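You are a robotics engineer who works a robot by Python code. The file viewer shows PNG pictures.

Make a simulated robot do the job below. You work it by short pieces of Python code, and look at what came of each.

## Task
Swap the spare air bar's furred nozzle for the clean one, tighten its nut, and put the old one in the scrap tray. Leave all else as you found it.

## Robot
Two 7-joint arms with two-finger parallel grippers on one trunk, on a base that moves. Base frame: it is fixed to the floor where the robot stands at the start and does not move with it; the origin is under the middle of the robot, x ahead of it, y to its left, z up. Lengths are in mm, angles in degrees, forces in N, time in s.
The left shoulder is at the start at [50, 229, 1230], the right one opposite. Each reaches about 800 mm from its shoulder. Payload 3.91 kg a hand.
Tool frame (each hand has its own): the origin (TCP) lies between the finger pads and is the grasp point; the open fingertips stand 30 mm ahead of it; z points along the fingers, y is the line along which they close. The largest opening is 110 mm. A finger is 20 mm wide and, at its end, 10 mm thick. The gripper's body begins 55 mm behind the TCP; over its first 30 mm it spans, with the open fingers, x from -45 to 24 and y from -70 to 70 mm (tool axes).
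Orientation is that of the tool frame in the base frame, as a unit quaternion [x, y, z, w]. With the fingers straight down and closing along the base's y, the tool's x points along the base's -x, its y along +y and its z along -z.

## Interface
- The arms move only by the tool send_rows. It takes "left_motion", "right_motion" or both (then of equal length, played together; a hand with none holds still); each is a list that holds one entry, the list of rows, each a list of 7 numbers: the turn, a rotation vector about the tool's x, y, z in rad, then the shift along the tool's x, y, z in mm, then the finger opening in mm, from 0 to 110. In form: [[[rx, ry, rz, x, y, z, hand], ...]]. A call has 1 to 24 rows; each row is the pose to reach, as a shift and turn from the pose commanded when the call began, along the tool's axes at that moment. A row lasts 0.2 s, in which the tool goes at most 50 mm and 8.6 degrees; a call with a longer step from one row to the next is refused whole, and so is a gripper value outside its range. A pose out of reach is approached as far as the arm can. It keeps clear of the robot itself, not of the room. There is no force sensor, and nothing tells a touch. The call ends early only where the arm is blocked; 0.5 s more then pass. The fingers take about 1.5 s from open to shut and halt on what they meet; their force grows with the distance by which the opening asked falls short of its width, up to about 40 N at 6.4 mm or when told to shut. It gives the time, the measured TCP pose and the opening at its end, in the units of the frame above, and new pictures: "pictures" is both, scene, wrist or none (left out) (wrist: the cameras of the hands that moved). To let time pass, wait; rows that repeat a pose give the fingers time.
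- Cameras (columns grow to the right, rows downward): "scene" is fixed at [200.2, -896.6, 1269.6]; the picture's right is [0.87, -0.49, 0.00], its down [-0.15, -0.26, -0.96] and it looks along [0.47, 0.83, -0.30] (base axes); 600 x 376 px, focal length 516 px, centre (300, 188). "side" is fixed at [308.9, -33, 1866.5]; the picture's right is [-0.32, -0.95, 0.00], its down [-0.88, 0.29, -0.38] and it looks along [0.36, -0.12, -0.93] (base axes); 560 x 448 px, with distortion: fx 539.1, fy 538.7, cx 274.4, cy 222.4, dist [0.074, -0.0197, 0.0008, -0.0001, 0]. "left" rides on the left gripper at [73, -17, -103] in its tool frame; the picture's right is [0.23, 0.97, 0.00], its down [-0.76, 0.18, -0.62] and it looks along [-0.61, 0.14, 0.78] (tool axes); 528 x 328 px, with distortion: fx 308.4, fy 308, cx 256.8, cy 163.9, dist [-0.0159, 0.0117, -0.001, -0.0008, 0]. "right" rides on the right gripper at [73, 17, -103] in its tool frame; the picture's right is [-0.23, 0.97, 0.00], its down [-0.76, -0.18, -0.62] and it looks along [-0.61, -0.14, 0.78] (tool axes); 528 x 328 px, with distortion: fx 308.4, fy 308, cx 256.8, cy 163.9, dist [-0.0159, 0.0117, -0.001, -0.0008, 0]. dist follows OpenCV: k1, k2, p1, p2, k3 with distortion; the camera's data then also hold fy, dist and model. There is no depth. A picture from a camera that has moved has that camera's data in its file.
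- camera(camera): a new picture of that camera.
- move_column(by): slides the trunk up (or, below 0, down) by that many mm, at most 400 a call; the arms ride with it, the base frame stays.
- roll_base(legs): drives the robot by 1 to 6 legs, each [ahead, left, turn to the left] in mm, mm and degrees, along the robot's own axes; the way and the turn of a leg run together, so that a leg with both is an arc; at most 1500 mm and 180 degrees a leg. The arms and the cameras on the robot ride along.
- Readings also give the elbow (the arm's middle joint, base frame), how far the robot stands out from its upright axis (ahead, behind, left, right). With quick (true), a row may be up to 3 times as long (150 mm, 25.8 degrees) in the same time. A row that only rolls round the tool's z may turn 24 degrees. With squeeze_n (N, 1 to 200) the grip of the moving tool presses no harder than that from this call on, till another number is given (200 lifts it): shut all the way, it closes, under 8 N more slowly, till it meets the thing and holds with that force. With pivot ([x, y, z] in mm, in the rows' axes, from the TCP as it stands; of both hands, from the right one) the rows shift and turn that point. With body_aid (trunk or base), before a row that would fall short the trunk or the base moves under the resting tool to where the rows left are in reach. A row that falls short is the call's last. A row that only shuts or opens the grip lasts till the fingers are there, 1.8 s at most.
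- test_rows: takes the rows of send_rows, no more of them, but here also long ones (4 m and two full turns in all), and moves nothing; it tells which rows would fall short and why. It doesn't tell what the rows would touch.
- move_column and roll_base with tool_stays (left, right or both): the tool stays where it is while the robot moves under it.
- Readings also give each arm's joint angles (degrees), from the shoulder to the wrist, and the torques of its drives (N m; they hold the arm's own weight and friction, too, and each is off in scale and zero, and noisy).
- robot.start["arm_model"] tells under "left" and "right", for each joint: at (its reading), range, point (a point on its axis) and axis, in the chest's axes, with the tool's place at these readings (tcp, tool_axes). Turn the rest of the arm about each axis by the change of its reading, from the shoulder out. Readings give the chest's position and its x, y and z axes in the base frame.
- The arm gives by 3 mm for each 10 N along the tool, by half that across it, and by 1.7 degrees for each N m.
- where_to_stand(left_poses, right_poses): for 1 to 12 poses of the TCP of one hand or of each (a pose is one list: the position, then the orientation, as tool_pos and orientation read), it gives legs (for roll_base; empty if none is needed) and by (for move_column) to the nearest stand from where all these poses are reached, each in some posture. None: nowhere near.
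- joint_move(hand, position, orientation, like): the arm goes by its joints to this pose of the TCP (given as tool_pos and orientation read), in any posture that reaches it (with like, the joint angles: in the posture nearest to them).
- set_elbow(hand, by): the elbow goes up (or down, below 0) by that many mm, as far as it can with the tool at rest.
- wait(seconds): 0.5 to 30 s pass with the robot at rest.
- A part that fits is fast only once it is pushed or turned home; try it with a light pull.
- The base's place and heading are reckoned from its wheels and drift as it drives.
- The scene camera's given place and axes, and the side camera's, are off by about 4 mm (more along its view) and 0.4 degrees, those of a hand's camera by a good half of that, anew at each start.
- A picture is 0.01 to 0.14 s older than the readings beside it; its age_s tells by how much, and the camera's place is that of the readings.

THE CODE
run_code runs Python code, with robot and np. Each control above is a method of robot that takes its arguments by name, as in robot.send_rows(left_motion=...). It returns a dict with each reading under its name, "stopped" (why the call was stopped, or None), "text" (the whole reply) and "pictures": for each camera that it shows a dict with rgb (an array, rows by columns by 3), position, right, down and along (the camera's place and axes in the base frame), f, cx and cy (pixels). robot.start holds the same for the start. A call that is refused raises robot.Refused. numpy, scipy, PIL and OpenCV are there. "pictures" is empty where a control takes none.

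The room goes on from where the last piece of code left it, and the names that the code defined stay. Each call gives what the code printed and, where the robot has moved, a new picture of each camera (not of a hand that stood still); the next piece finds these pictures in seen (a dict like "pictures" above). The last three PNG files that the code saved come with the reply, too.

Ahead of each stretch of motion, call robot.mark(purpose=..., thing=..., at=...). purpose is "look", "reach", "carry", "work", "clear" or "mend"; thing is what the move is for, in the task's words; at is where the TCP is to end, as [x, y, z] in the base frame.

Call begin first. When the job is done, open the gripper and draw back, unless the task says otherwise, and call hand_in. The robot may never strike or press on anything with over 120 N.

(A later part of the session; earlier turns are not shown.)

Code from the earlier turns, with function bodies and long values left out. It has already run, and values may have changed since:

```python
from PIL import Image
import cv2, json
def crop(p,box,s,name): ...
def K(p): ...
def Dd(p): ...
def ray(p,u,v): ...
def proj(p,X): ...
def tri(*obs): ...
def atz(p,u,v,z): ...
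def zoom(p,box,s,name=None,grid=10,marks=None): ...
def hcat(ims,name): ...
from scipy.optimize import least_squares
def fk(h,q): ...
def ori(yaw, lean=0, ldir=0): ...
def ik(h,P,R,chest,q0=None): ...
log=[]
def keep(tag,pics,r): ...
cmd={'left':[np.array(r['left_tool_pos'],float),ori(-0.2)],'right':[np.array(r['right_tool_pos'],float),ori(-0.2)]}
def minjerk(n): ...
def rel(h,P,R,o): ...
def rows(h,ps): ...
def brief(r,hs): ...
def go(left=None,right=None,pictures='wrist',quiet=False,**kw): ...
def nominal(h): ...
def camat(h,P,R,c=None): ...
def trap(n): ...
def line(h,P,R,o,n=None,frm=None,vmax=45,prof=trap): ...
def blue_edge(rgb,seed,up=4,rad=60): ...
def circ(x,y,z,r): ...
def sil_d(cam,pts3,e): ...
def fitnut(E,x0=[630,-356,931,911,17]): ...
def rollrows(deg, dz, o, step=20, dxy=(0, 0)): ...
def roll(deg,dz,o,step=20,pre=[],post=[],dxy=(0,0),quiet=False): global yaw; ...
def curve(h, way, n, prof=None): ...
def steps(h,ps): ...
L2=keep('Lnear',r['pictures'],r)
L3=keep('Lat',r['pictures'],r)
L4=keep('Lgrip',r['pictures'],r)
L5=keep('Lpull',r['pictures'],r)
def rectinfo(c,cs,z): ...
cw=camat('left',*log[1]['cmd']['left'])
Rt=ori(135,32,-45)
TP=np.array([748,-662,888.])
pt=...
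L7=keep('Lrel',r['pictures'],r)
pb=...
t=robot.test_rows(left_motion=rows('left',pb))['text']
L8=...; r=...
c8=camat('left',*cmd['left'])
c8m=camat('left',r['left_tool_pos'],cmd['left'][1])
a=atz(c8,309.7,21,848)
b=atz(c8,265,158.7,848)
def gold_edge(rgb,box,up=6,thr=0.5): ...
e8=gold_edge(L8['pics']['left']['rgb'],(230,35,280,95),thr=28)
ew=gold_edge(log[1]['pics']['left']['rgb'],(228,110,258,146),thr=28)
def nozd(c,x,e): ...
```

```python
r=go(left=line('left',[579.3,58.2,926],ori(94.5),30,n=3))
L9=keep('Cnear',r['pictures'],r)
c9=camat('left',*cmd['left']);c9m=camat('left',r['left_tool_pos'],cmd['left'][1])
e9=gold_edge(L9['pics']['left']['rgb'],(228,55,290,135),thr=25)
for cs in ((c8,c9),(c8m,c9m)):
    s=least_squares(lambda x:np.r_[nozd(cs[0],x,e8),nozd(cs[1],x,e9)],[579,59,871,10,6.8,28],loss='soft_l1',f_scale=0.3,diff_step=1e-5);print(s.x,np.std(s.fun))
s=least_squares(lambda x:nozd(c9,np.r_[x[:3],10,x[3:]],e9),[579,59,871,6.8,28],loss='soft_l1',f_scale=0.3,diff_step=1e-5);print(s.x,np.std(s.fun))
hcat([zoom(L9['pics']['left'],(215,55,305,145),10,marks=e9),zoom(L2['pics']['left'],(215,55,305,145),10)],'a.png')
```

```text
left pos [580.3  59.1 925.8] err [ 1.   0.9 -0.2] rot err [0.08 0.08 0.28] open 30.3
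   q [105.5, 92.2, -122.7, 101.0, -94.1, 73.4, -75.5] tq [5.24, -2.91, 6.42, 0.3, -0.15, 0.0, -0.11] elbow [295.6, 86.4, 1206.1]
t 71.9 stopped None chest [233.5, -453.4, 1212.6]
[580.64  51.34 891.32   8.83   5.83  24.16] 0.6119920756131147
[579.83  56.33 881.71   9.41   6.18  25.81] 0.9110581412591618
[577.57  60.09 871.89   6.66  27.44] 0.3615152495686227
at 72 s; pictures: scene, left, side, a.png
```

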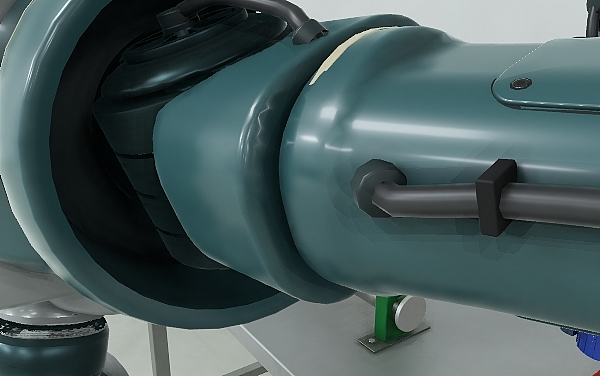

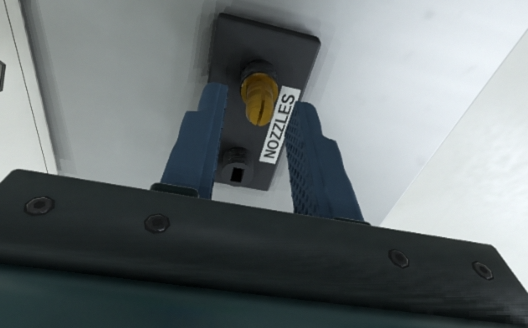

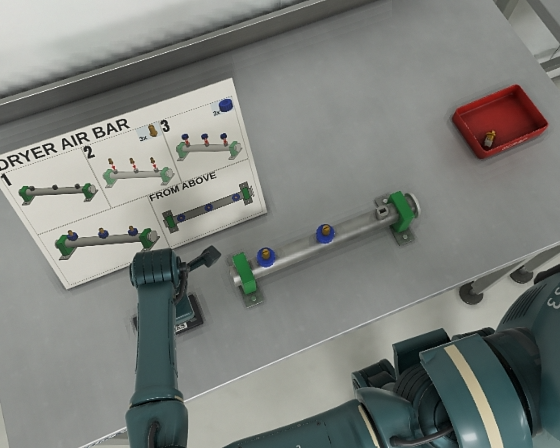

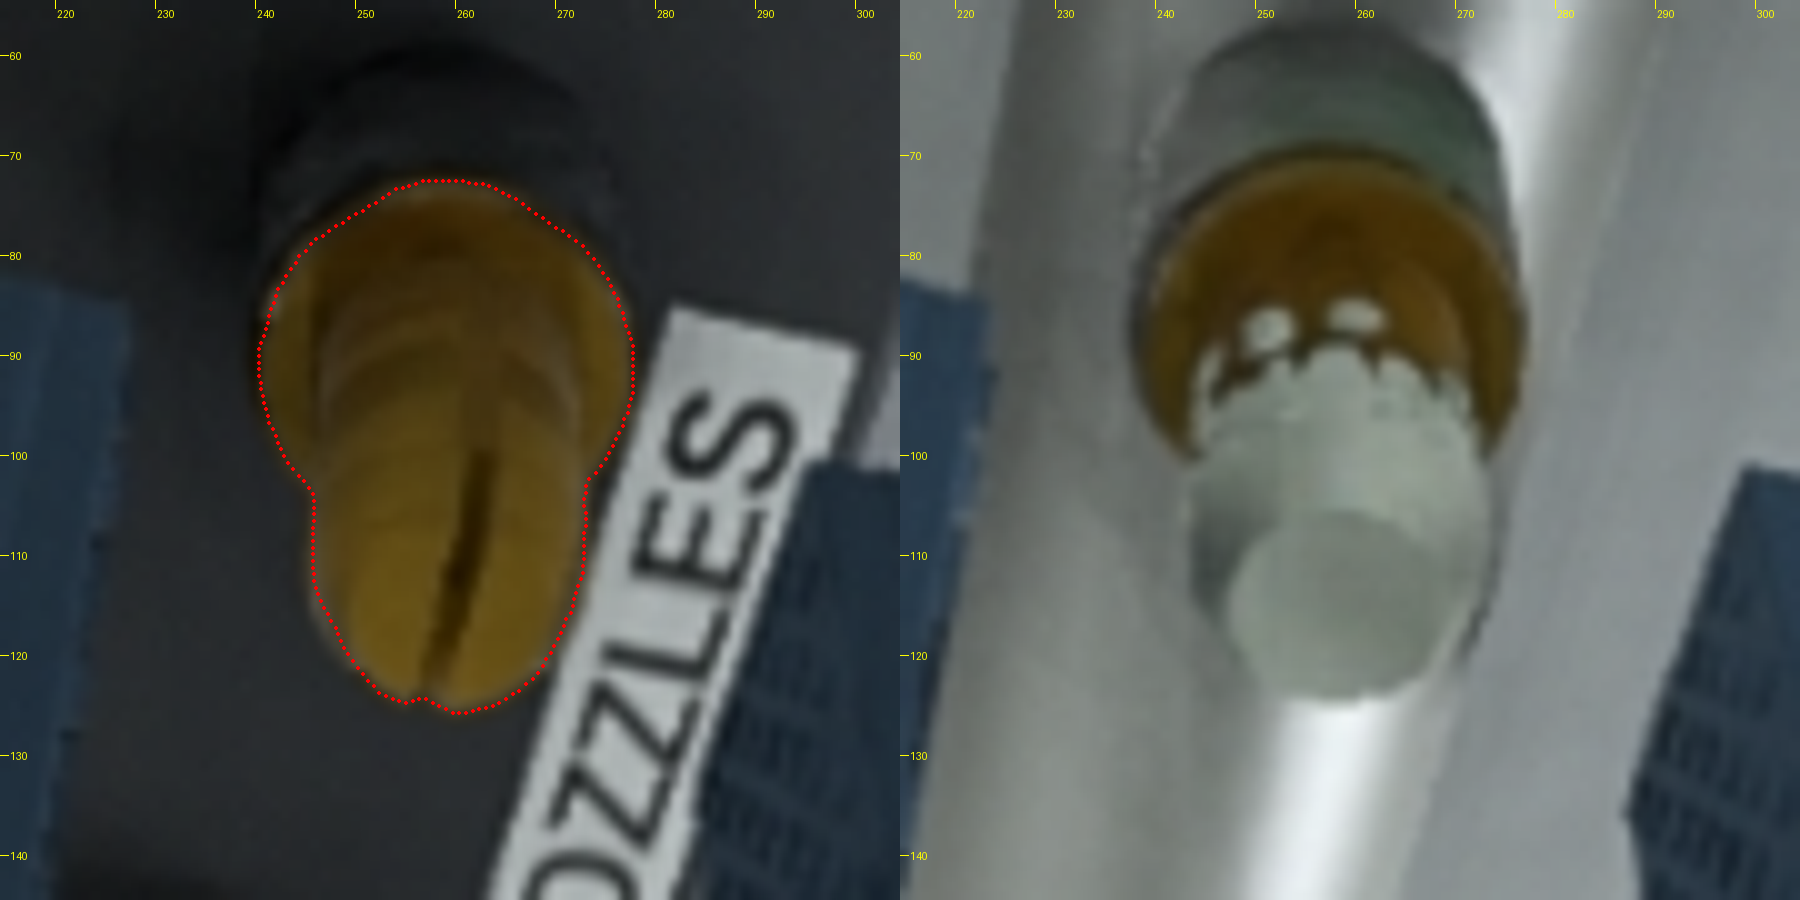

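```python
r=go(left=line('left',[578.2,59.8,905.5],ori(94.5),24,n=3))
L10=keep('Cat',r['pictures'],r)
cT=camat('left',[0,0,0],ori(0))   # tool-fixed frame, z up, origin TCP
e10=gold_edge(L10['pics']['left']['rgb'],(225,70,290,155),thr=22)
s=least_squares(lambda x:nozd(cT,np.r_[x[:3],10,x[3:]],e10),[0.1,0.1,-33,6.8,28],loss='soft_l1',f_scale=0.3);print(s.x,np.std(s.fun))
hcat([zoom(L10['pics']['left'],(210,65,305,165),9,marks=e10),zoom(L3['pics']['left'],(210,65,305,165),9)],'a.png')
```

```text
left pos [578.1  60.  905.7] err [-0.1  0.2  0.2] rot err [0.24 0.09 0.12] open 24.1
   q [103.0, 90.9, -124.3, 99.5, -94.0, 69.2, -75.8] tq [5.68, -2.35, 6.34, -0.31, -0.04, 0.04, -0.18] elbow [301.6, 88.6, 1204.3]
t 73.2 stopped None chest [233.5, -453.4, 1212.6]
[  3.12   1.65 -42.27   5.64  32.1 ] 1.43809955233466
at 73 s; pictures: scene, left, side, a.png
```

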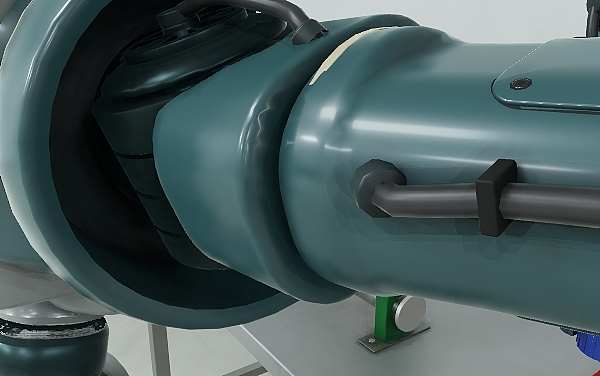

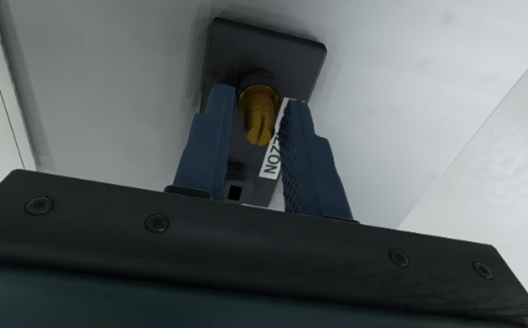

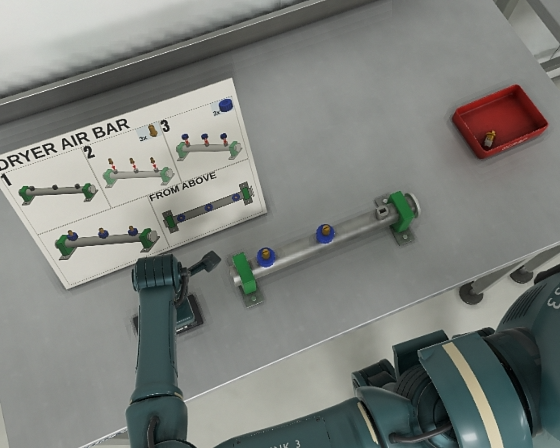

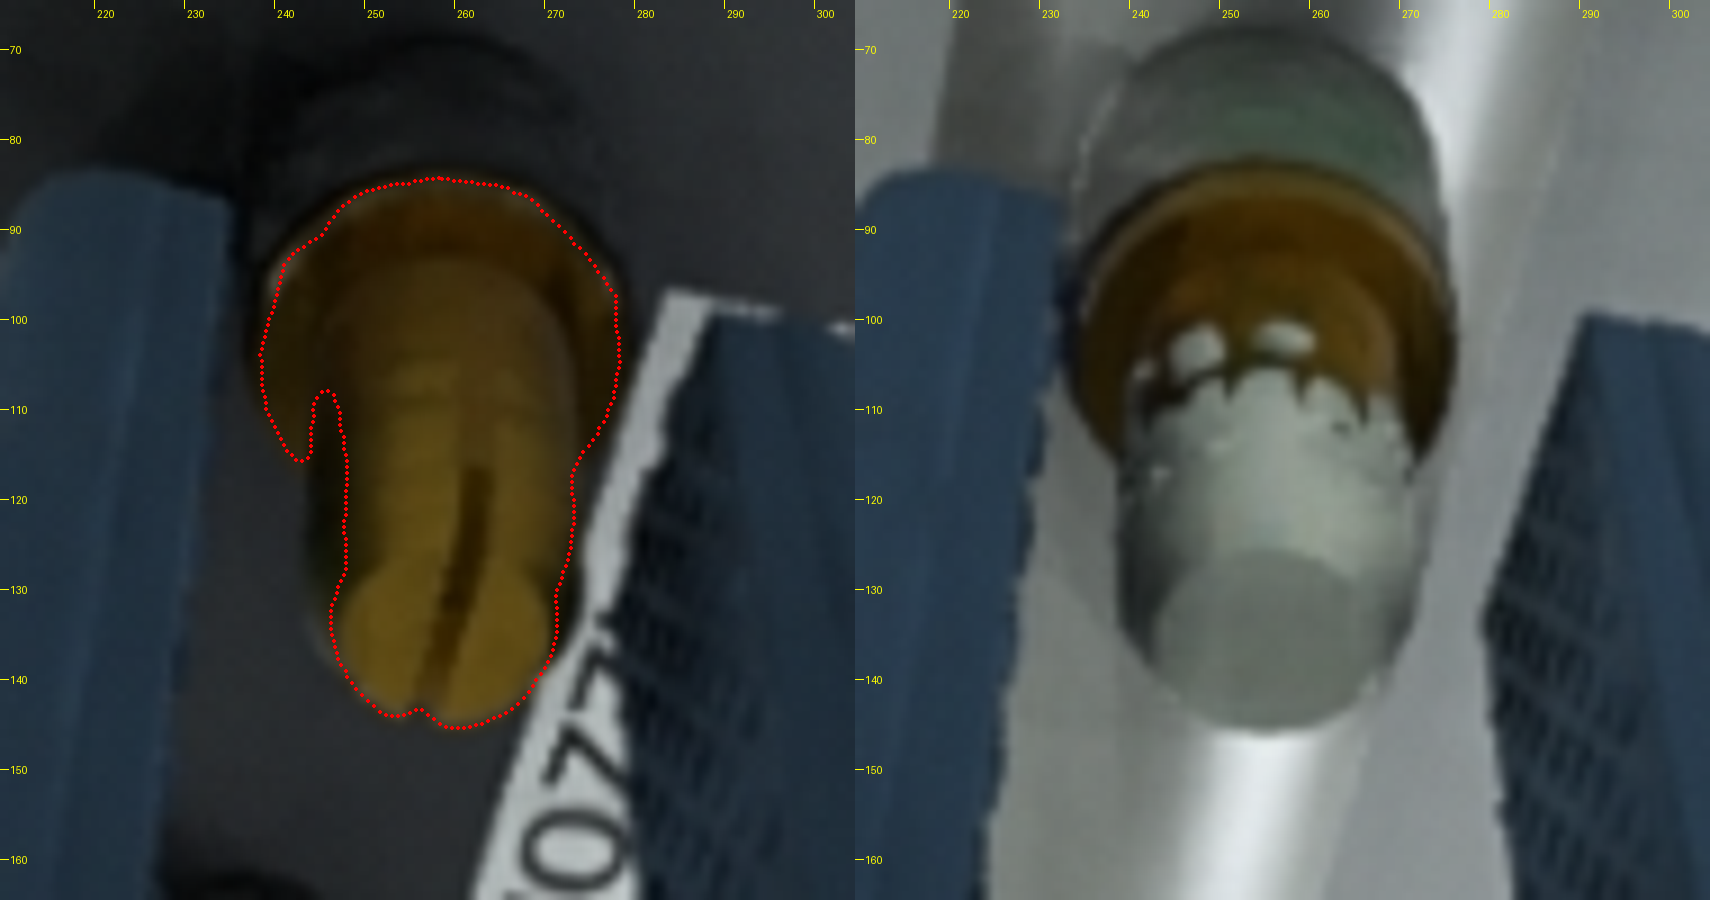

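```python
r=go(left=[(cmd['left'][0],cmd['left'][1],0)],squeeze_n=25)
L11=keep('Cgrip',r['pictures'],r)
robot.mark(purpose="carry",thing="clean nozzle, into the air bar's socket",at=[630,-354.5,961])
p0=cmd['left'][0].copy();cm=cmd['left'][1]
up=[(p0+[0,0,z],cm,0) for z in (2,7,15)]
save=[cmd['left'][0].copy(),cm];cmd['left']=[up[-1][0],cm]
rest=curve('left',[(p0+[0,0,45],cm,0),([588,10,1012],cm,0),([610,-150,1030],cm,0),([627,-320,1025],cm,0),([629.8,-354.6,1003],cm,0)],16)
cmd['left']=save
ps=up+rest
print(steps('left',ps),np.array([p[0] for p in ps]).round(0).tolist())
r=go(left=ps)
L12=keep('Cover',r['pictures'],r)
hcat([zoom(L11['pics']['left'],(225,35,295,155),8),zoom(L12['pics']['left'],(225,35,295,155),8),zoom(L5['pics']['left'],(225,35,295,155),8)],'a.png')
```

```text
left pos [578.   60.2 905.8] err [-0.2  0.4  0.3] rot err [0.08 0.08 0.12] open 12.6
   q [103.0, 90.9, -124.3, 99.4, -94.0, 69.2, -75.8] tq [5.46, -2.86, 6.06, -0.26, -0.11, -0.05, -0.17] elbow [301.6, 88.6, 1204.3]
t 74.2 stopped None chest [233.5, -453.4, 1212.6]
(np.float64(36.8), np.float64(0.0)) [[578.0, 60.0, 908.0], [578.0, 60.0, 912.0], [578.0, 60.0, 920.0], [578.0, 60.0, 933.0], [578.0, 58.0, 959.0], [582.0, 41.0, 988.0], [587.0, 15.0, 1010.0], [591.0, -11.0, 1017.0], [596.0, -43.0, 1023.0], [601.0, -78.0, 1027.0], [606.0, -115.0, 1029.0], [610.0, -150.0, 1030.0], [614.0, -185.0, 1030.0], [618.0, -221.0, 1029.0], [621.0, -257.0, 1028.0], [624.0, -290.0, 1027.0], [627.0, -320.0, 1025.0], [629.0, -344.0, 1013.0], [630.0, -355.0, 1003.0]]
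left pos [ 631.3 -354.4 1004.6] err [1.5 0.2 1.6] rot err [0.16 0.01 0.28] open 12.6
   q [102.5, 32.4, -108.3, 112.6, -84.3, 75.6, -7.4] tq [12.62, 1.09, 5.94, -0.75, -0.06, 0.02, -0.15] elbow [553.5, -76.5, 1266.6]
t 78.6 stopped None chest [234.2, -451.7, 1216.3]
at 79 s; pictures: scene, left, side, a.png
```

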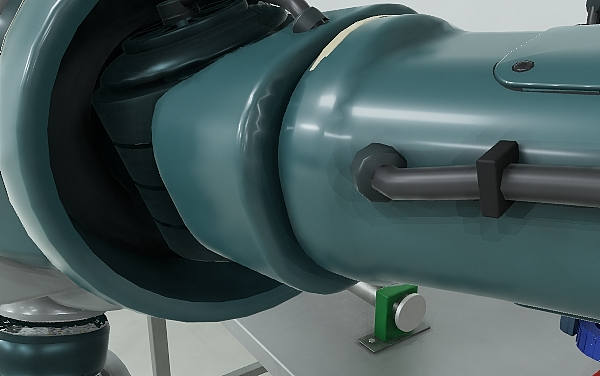

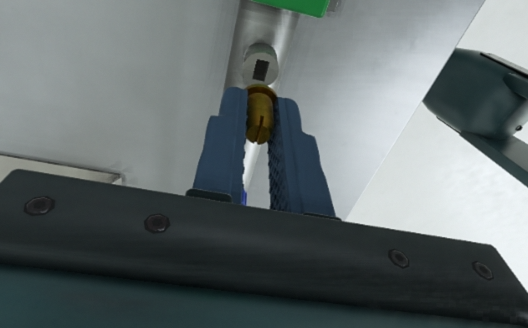

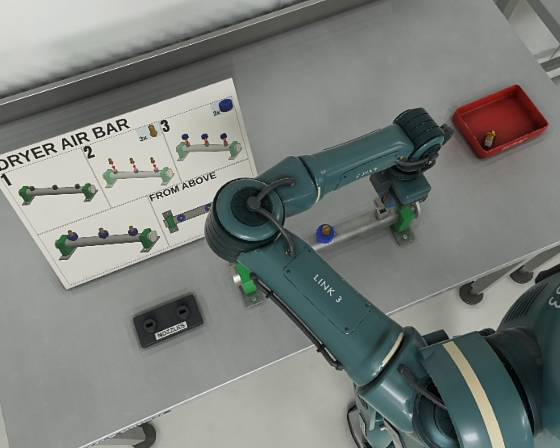

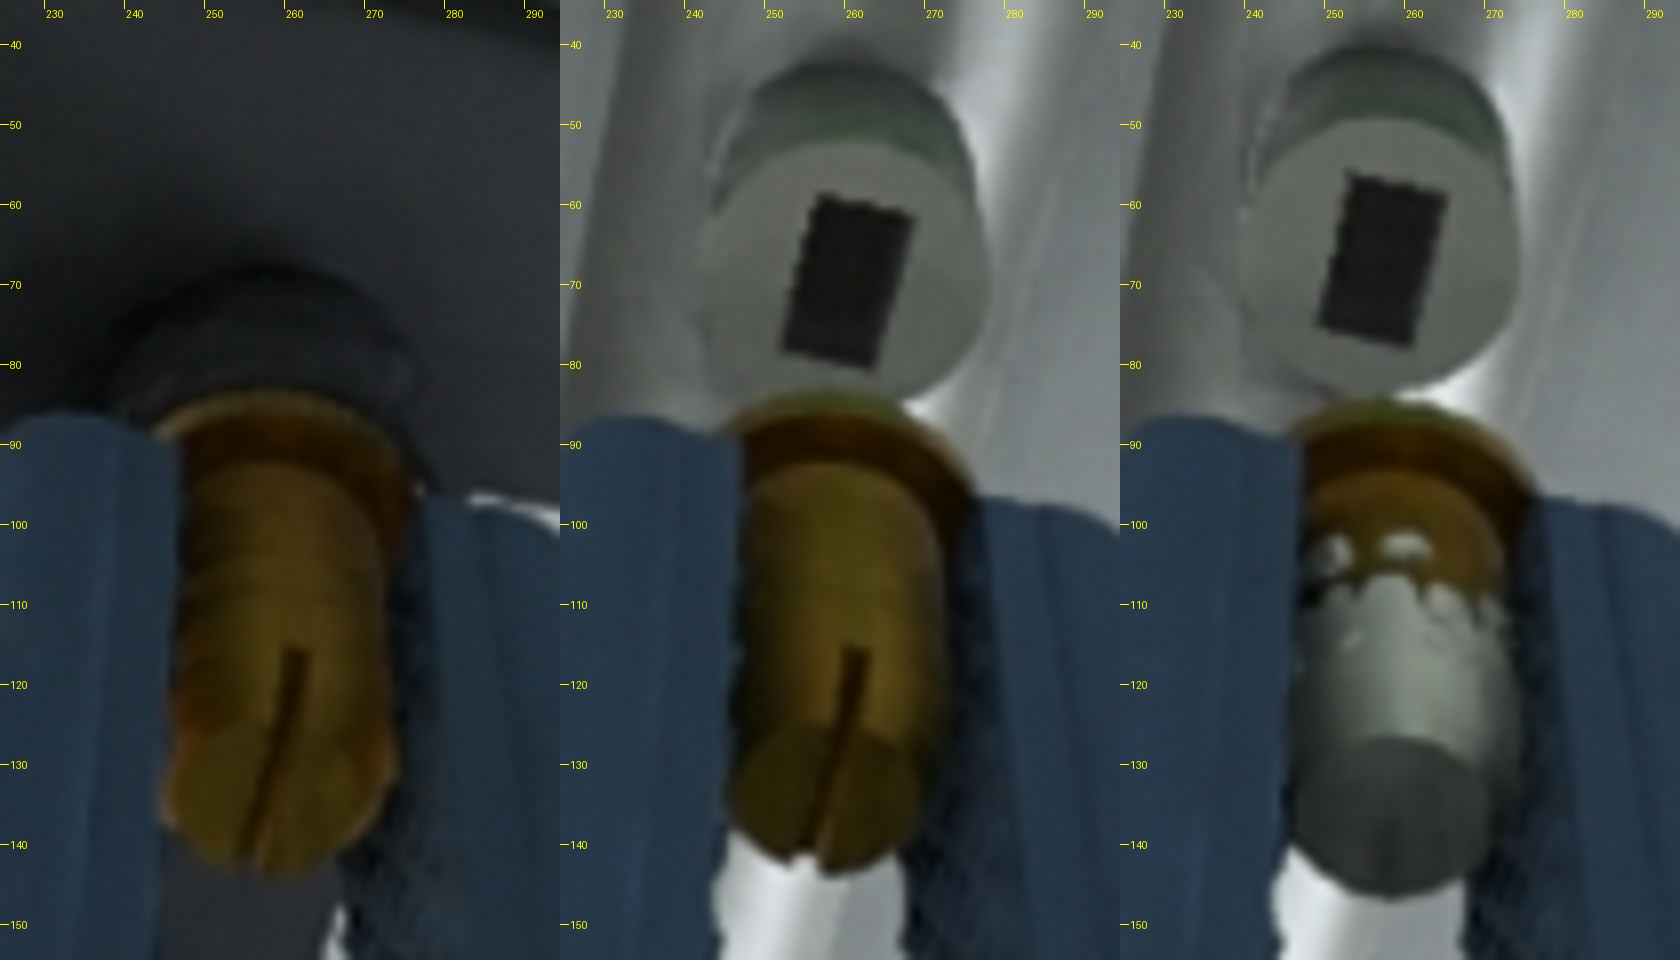

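```python
def dark_rect(rgb,box,up=8):
    g=cv2.resize(rgb[box[1]:box[3],box[0]:box[2]].astype(np.float32).mean(2),None,fx=up,fy=up,interpolation=cv2.INTER_CUBIC)
    lo=np.percentile(g,10);hi=np.percentile(g,75)
    m=(g<(lo+hi)/2).astype(np.uint8)
    c=max(cv2.findContours(m,cv2.RETR_EXTERNAL,cv2.CHAIN_APPROX_NONE)[0],key=cv2.contourArea)[:,0].astype(float)
    return (c+.5)/up-.5+box[:2]
def plane(c,e,z):
    n=cv2.undistortPoints(np.array(e,float)[:,None],K(c),Dd(c))[:,0]
    d=n[:,:1]*c['right']+n[:,1:]*c['down']+c['along'];return c['position']+d*((z-c['position'][2])/d[:,2:])
def rectfit(Q):
    def f(x):
        a=np.radians(x[2]);u=(Q[:,:2]-x[:2])@[np.cos(a),np.sin(a)];v=(Q[:,:2]-x[:2])@[-np.sin(a),np.cos(a)]
        return np.maximum(abs(u)-x[3]/2,abs(v)-x[4]/2)
    return least_squares(f,np.r_[Q[:,:2].mean(0),0.1,12.5,7.5],loss='soft_l1',f_scale=0.2).x
for d,box,zs in((L5,(246,53,269,81),(1008,1010)),(L12,(249,56,272,83),(1003,1004.6))):
    e=dark_rect(d['pics']['left']['rgb'],box)
    for z in zs: print(d['tag'],z,rectfit(plane(cT,e,924.5-z)))
e=dark_rect(L9['pics']['left']['rgb'],(229,166,245,185));print('holder',rectfit(plane(cT,e,868.7-926)))
print('nozzle axis old',plane(cT,[[257.9,103.6]],-33.7),'clean',plane(cT,[[257.8,102.7]],-33.7))
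print('slit',plane(cT,[[261.6,115.7]],-14),plane(cT,[[259.4,127]],-6.5),plane(cT,[[255.9,141]],-6.5))
hcat([zoom(L4['pics']['left'],(200,0,360,110),5.5),zoom(L12['pics']['left'],(200,0,360,110),5.5)],'a.png')
```

```text
Lpull 1008 [-0.47 -0.13  0.3  12.48  7.46]
Lpull 1010 [ 0.29  0.05  0.3  12.61  7.54]
Cover 1003 [-1.17  1.58 -0.42 12.4   7.43]
Cover 1004.6 [-0.55  1.74 -0.42 12.51  7.49]
holder [65.25  0.99  0.39 12.11  7.07]
nozzle axis old [[ -1.88  -0.07 -33.7 ]] clean [[ -2.34  -0.23 -33.7 ]]
slit [[ -6.7    0.38 -14.  ]] [[-5.54 -0.35 -6.5 ]] [[ 1.52 -0.19 -6.5 ]]
at 79 s; pictures: a.png
```

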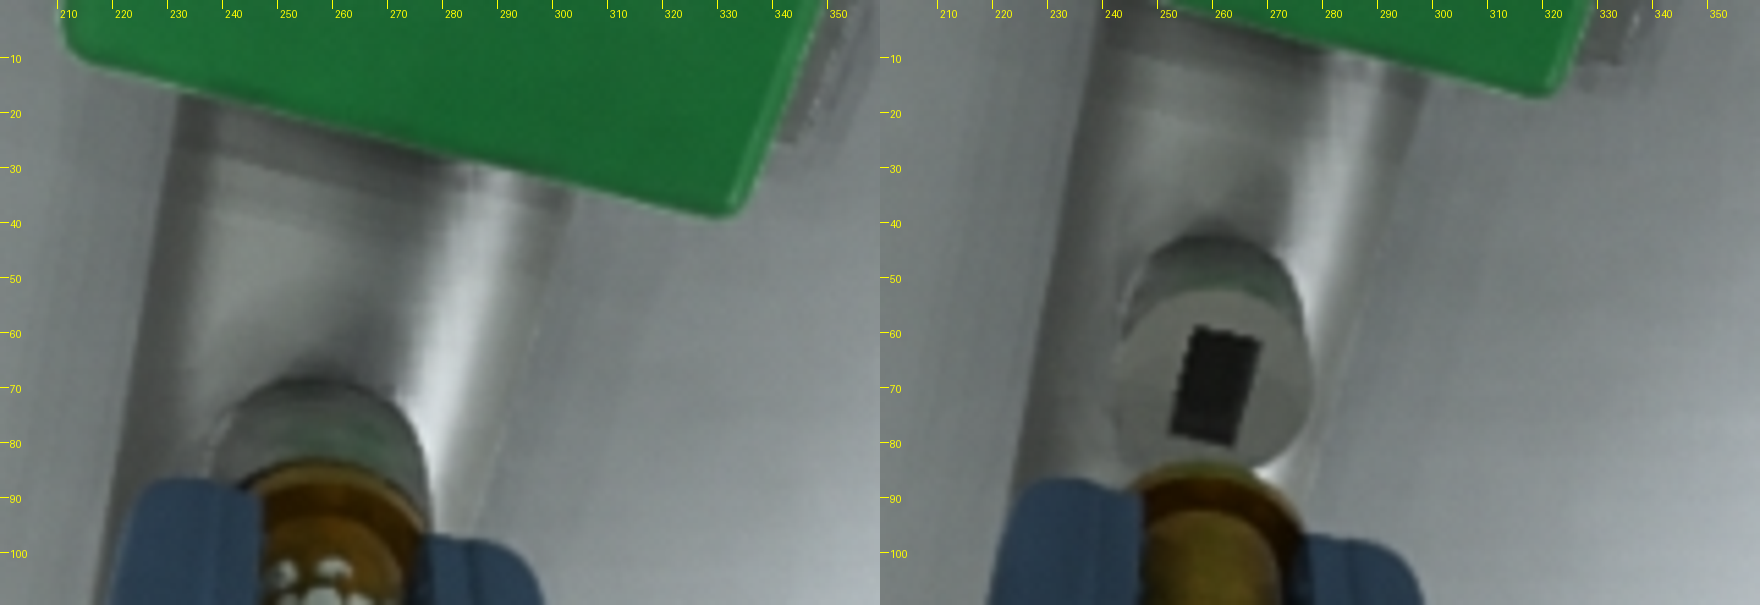

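```python
def green_edge(rgb,box=(190,0,370,60),up=4):
    im=cv2.resize(rgb[box[1]:box[3],box[0]:box[2]].astype(np.float32),None,fx=up,fy=up,interpolation=cv2.INTER_CUBIC)
    s=im[...,1]-im[...,0]
    m=(s>0.5*np.percentile(s[s>25],50)).astype(np.uint8)
    c=max(cv2.findContours(m,cv2.RETR_EXTERNAL,cv2.CHAIN_APPROX_NONE)[0],key=cv2.contourArea)[:,0].astype(float)
    e=(c+.5)/up-.5+box[:2]
    return e[e[:,1]>1.5][::2]
def blockd(Q,x0,y0,a,w,rr=1.5):
    a=np.radians(a);u=(Q[:,:2]-[x0,y0])@[np.cos(a),np.sin(a)];v=(Q[:,:2]-[x0,y0])@[-np.sin(a),np.cos(a)]
    qx=u+rr;qy=abs(v)-w/2+rr
    return np.hypot(np.maximum(qx,0),np.maximum(qy,0))+np.minimum(np.maximum(qx,qy),0)-rr
e=green_edge(L4['pics']['left']['rgb'])
s=least_squares(lambda x:blockd(plane(cT,e,912.5-961.5),*x),[-35,0.1,0.1,58],loss='soft_l1',f_scale=0.2);BW=s.x[3];REF=s.x.copy();print('ref',s.x,np.std(s.fun))
def block(d):
    e=green_edge(d['pics']['left']['rgb'])
    s=least_squares(lambda x:blockd(plane(cT,e,912.5-x[3]),x[0],x[1],x[2],BW),[-35,0.1,0.1,970],loss='soft_l1',f_scale=0.2)
    return np.r_[s.x[:3]-REF[:3],s.x[3]]
for d in (L2,L3,L4):print(d['tag'],block(d),d['r']['left_tool_pos'])
r=go(left=line('left',[628.7,-353.8,974],ori(94.5),0,n=4))
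L13=keep('Cabove',r['pictures'],r)
print(block(L13))
hcat([zoom(L13['pics']['left'],(225,50,295,155),9),zoom(L4['pics']['left'],(225,50,295,155),9)],'a.png')
```

```text
ref [-34.55  -0.04   0.08  58.72] 0.13057902670231952
Lnear [-21.53 -27.78  -0.35 877.39] [631.3, -354.9, 981.7]
Lat [ -0.02  -1.15  -0.29 961.75] [627.1, -353.5, 961.5]
Lgrip [ -0.01  -0.01   0.   961.45] [630.5, -354.0, 962.1]
left pos [ 627.9 -354.7  976. ] err [-0.8 -0.9  2. ] rot err [0.16 0.17 0.12] open 12.6
   q [99.4, 31.9, -110.2, 112.7, -88.2, 73.1, -6.1] tq [12.12, 0.34, 5.97, -0.83, -0.15, -0.09, -0.14] elbow [555.0, -78.2, 1254.0]
t 79.6 stopped None chest [234.3, -451.8, 1216.3]
[-21.96 -28.67  -0.2  875.2 ]
at 80 s; pictures: scene, left, side, a.png
```

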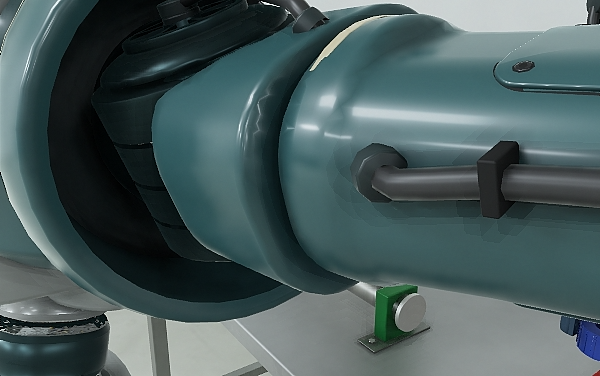

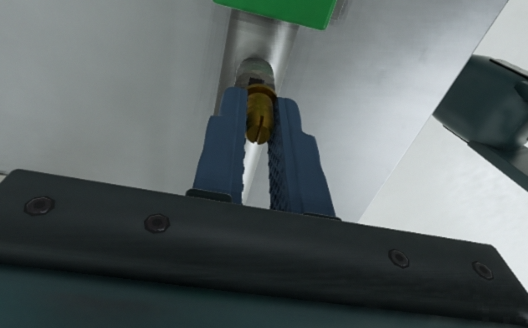

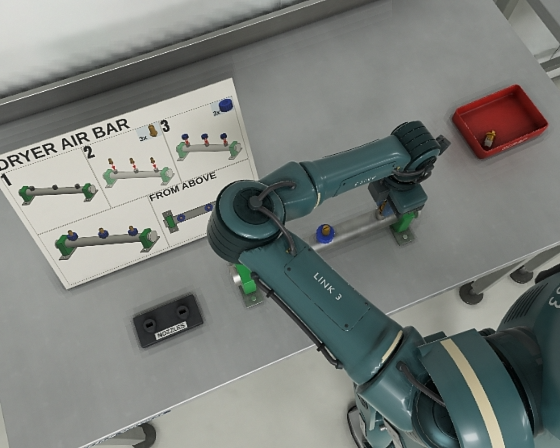

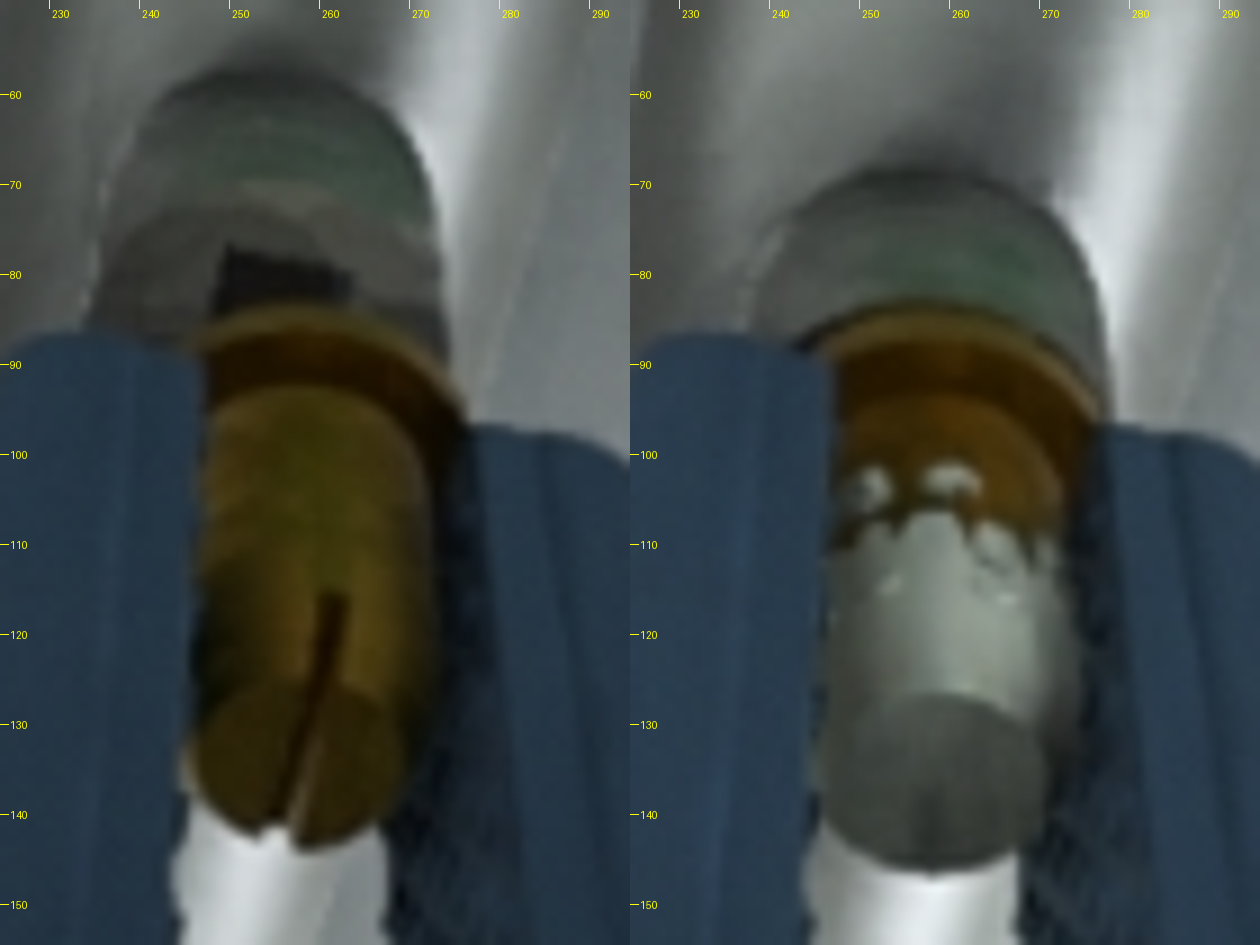

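```python
def block(d,z=None,sig=1.0):
    z=z or (d['r']['left_tool_pos'][2]*0.7+d['cmd']['left'][0][2]*0.3)
    e=green_edge(d['pics']['left']['rgb'])
    s=least_squares(lambda x:np.r_[blockd(plane(cT,e,912.5-z-x[3]),x[0],x[1],x[2],BW),x[3]/sig*0.3],[-35,0.1,0.1,0.1],loss='soft_l1',f_scale=0.2)
    return np.r_[s.x[:3]-REF[:3],z+s.x[3]]
for d in (L2,L3,L4,L5,L12,L13):print(d['tag'],block(d),d['r']['left_tool_pos'],d['cmd']['left'][0])
for z in (974.5,976):
    Q=plane(cT,[[249.7,76.9],[263.7,79.9]],924.5-z);print(z,Q,Q.mean(0)[:2]+[6.25,0])
zoom(L13['pics']['left'],(200,0,360,110),7,'a.png',marks=green_edge(L13['pics']['left']['rgb']));
```

```text
Lnear [  1.56   0.93  -0.22 983.16] [631.3, -354.9, 981.7] [ 629.3 -355.3  982. ]
Lat [ -0.03  -1.16  -0.29 961.7 ] [627.1, -353.5, 961.5] [ 629.  -354.6  961. ]
Lgrip [ -0.    -0.     0.   961.49] [630.5, -354.0, 962.1] [ 629.  -354.6  961. ]
Lpull [   0.44   -0.03    0.24 1008.92] [629.7, -354.2, 1009.9] [ 630.2 -354.6 1007. ]
Cover [  -0.12    1.77   -0.05 1003.99] [631.3, -354.4, 1004.6] [ 629.8 -354.6 1003. ]
Cabove [ -0.18  -2.    -0.12 975.19] [627.9, -354.7, 976.0] [ 628.7 -353.8  974. ]
974.5 [[ -7.41  -5.65 -50.  ]
 [ -7.47   1.72 -50.  ]] [-1.19 -1.97]
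976 [[ -6.79  -5.54 -51.5 ]
 [ -6.85   1.9  -51.5 ]] [-0.57 -1.82]
at 80 s; pictures: a.png
```

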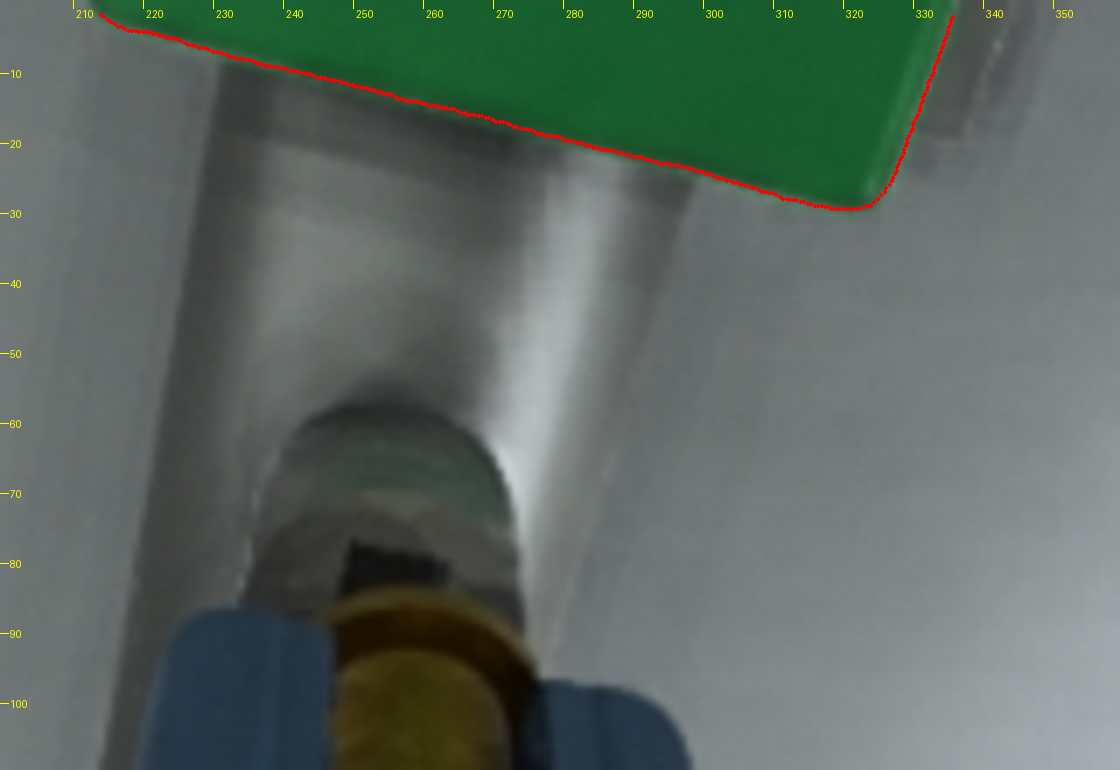

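```python
def radial_edge(rgb,cen,angs,r0,r1,fn):
    from scipy.ndimage import map_coordinates,gaussian_filter1d
    g=fn(rgb.astype(float));out=[]
    rr=np.arange(r0,r1,0.1)
    for a in np.radians(angs):
        v=map_coordinates(g,[cen[1]-rr*np.cos(a),cen[0]+rr*np.sin(a)],order=3)
        d=gaussian_filter1d(v,6,order=1);i=np.argmin(d[5:-5])+5
        out.append([cen[0]+rr[i]*np.sin(a),cen[1]-rr[i]*np.cos(a)])
    return np.array(out)
gold=lambda im:(im[...,0]-im[...,2])
res=[]
for d,cen,angs in ((L3,(254.7,103),np.arange(-120,121,6)),(L10,(258.5,103),np.arange(-120,121,6)),(L4,(258,103),np.arange(-24,61,4)),(L12,(258,103),np.arange(-24,61,4)),(L13,(258,103),np.arange(-24,61,4))):
    e=radial_edge(d['pics']['left']['rgb'],cen,angs,16,25,gold)
    f=lambda x:sil_d(cT,np.r_[circ(x[0],x[1],-33.7,x[2]),circ(x[0],x[1],-36.7,x[2])],e)
    s=least_squares(f,[-1,0.1,10],loss='soft_l1',f_scale=0.3)
    s2=least_squares(lambda x:f([x[0],x[1],10]),[-1,0.1],loss='soft_l1',f_scale=0.3)
    print(d['tag'],s.x,s2.x,np.std(s2.fun));res.append(zoom(d['pics']['left'],(230,75,285,125),7,marks=e))
hcat(res,'a.png')
```

```text
Lat [-0.98 -1.26 10.01] [-0.99 -1.26] 0.29631882236460927
Cat [-0.76  0.43  9.99] [-0.75  0.43] 0.29923595529663694
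Lgrip [-1.04 -0.04  9.91] [-0.94 -0.05] 0.13220066340721812
Cover [ 0.28  0.   11.02] [-0.81  0.14] 0.23333300757825556
Cabove [-0.5   0.04 10.47] [-1.01  0.09] 0.13447516279164207
at 80 s; pictures: a.png
```

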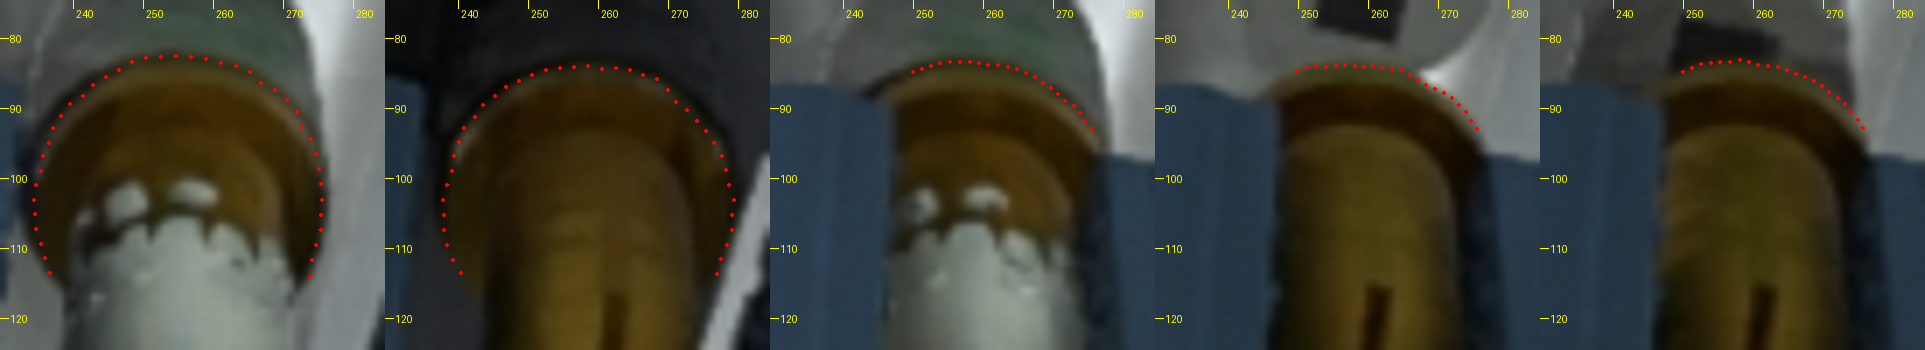

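```python
r=go(left=line('left',[630.7,-353.6,971],ori(94.5),0,n=2))
L14=keep('Cabove2',r['pictures'],r)
print(block(L14))
hcat([zoom(L14['pics']['left'],(225,50,295,155),9),zoom(L4['pics']['left'],(225,50,295,155),9)],'a.png')
```

```text
left pos [ 630.5 -353.5  971.4] err [-0.2  0.1  0.4] rot err [0.23 0.25 0.28] open 12.6
   q [98.8, 31.7, -110.5, 112.1, -88.7, 72.7, -6.3] tq [12.17, 0.09, 5.8, -0.63, -0.17, -0.06, -0.07] elbow [554.3, -79.2, 1246.5]
t 80.3 stopped None chest [234.3, -451.8, 1216.3]
[  0.29   0.72  -0.14 972.78]
at 80 s; pictures: scene, left, side, a.png
```

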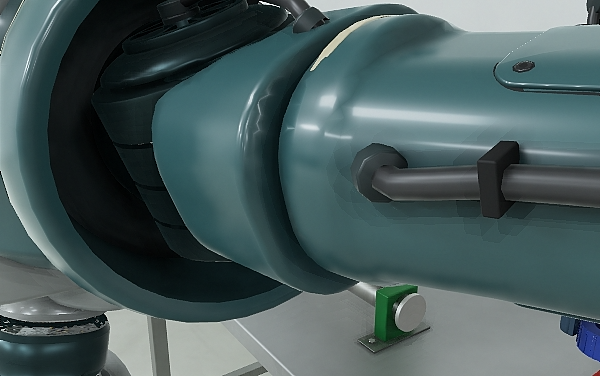

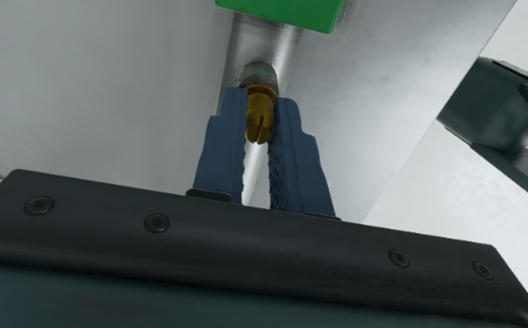

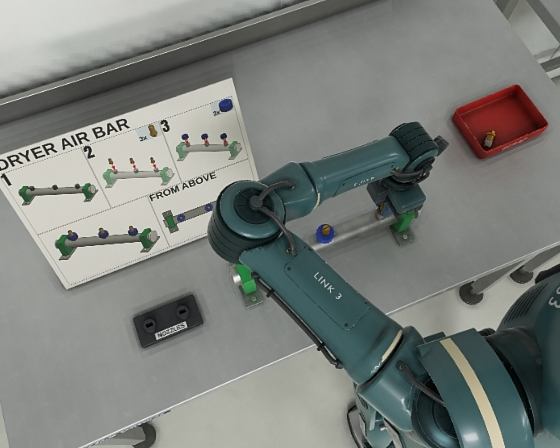

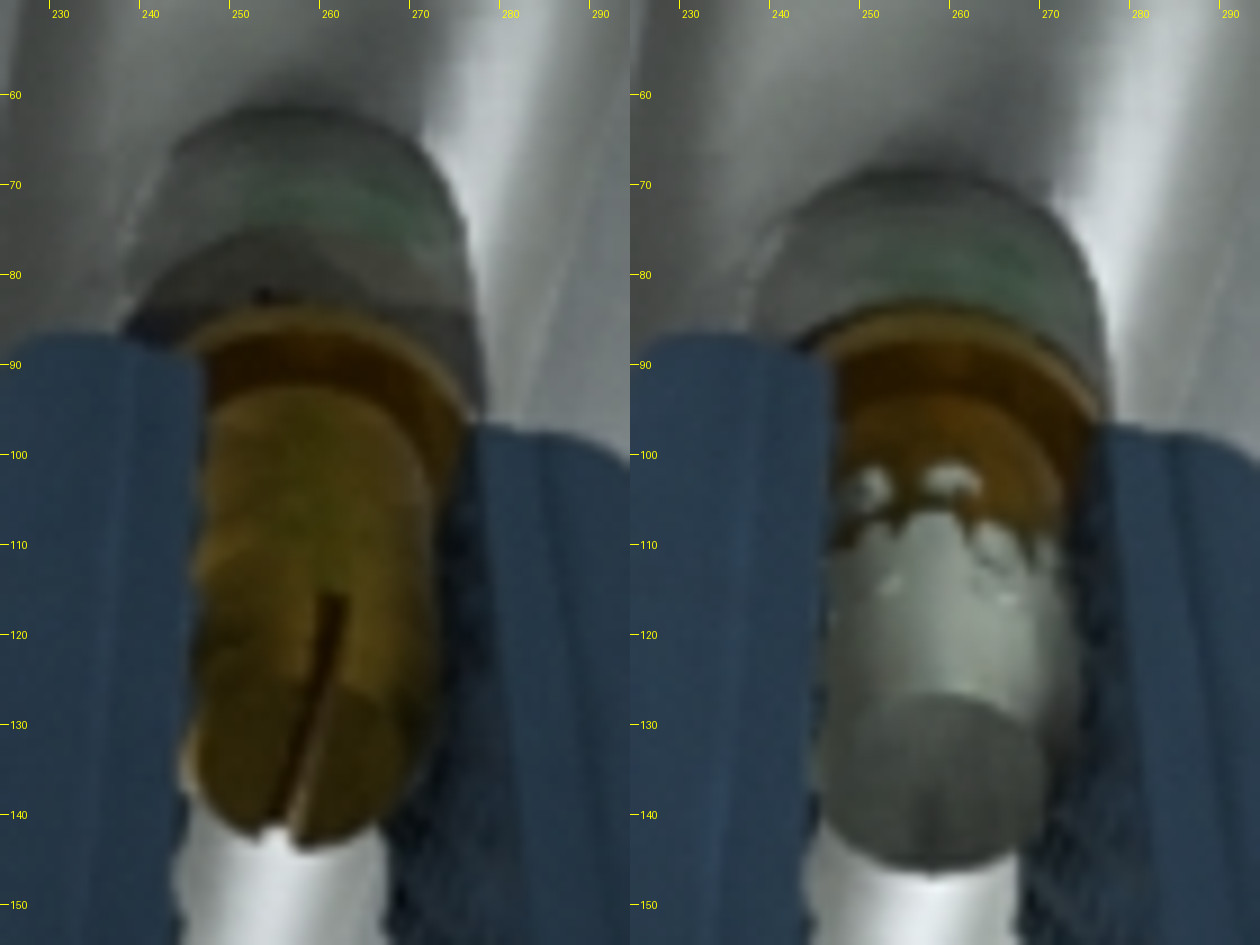

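```python
robot.mark(purpose="work",thing="seat the clean nozzle in the socket",at=[630.4,-353.4,960])
r=go(left=line('left',[630.4,-353.4,964.5],ori(94.5),0,n=3))
L15=keep('Cin',r['pictures'],r)
print(block(L15))
hcat([zoom(L15['pics']['left'],(225,50,295,155),9),zoom(L4['pics']['left'],(225,50,295,155),9)],'a.png')
```

```text
left pos [ 630.7 -355.5  965.4] err [ 0.3 -2.1  0.9] rot err [0.23 0.25 0.12] open 12.6
   q [98.2, 31.5, -110.9, 111.7, -89.3, 72.3, -6.3] tq [12.11, 0.23, 6.21, -1.25, -0.23, -0.02, -0.14] elbow [559.6, -78.2, 1246.7]
t 81.2 stopped None chest [234.2, -451.8, 1216.3]
[  0.42   0.97  -0.16 966.42]
at 81 s; pictures: scene, left, side, a.png
```

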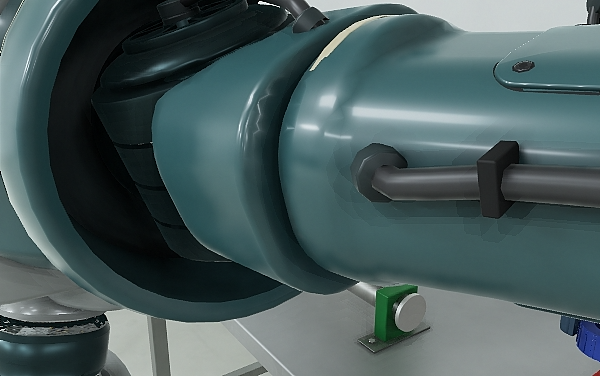

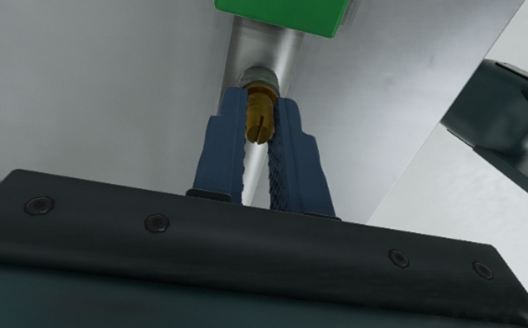

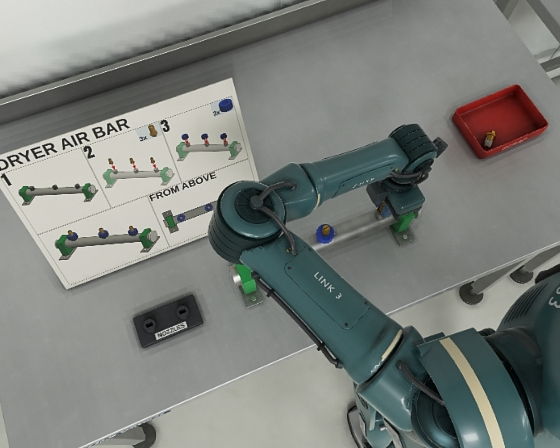

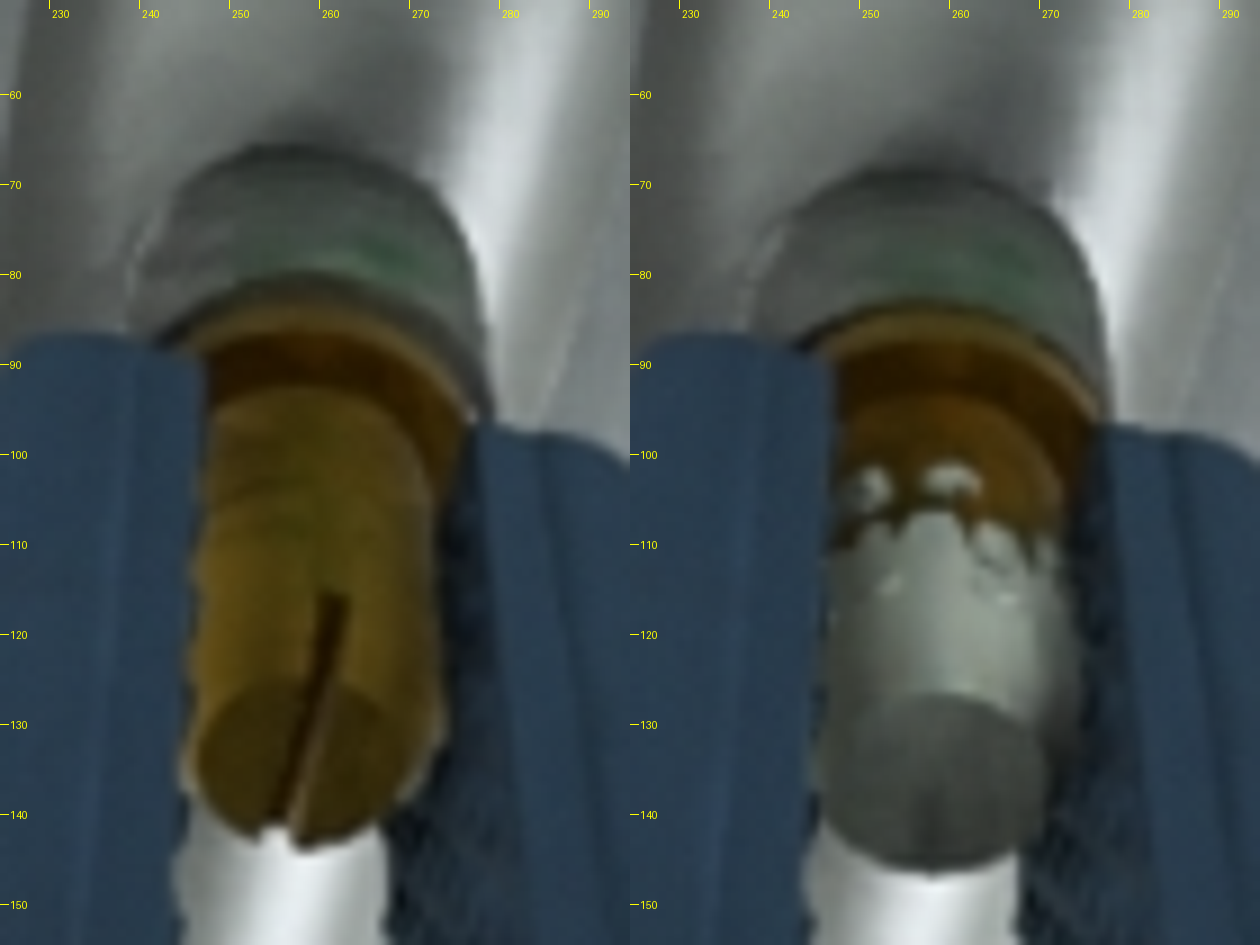

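```python
r=go(left=line('left',[629.6,-353.3,957.8],ori(94.5),0,n=3))
L16=keep('Cseat',r['pictures'],r)
print(block(L16))
hcat([zoom(L16['pics']['left'],(225,50,295,155),9),zoom(L4['pics']['left'],(225,50,295,155),9)],'a.png')
```

```text
left pos [ 630.8 -354.4  964.5] err [ 1.2 -1.1  6.7] rot err [ 0.08 -0.08  0.12] open 12.6
   q [97.9, 31.6, -111.0, 111.9, -90.1, 72.0, -6.1] tq [7.78, -1.86, 2.56, -0.51, -0.01, -0.36, 0.0] elbow [558.6, -78.8, 1246.5]
t 81.9 stopped None chest [233.1, -452.5, 1217.2]
[  0.16   1.01  -0.2  963.98]
at 82 s; pictures: scene, side, a.png
```

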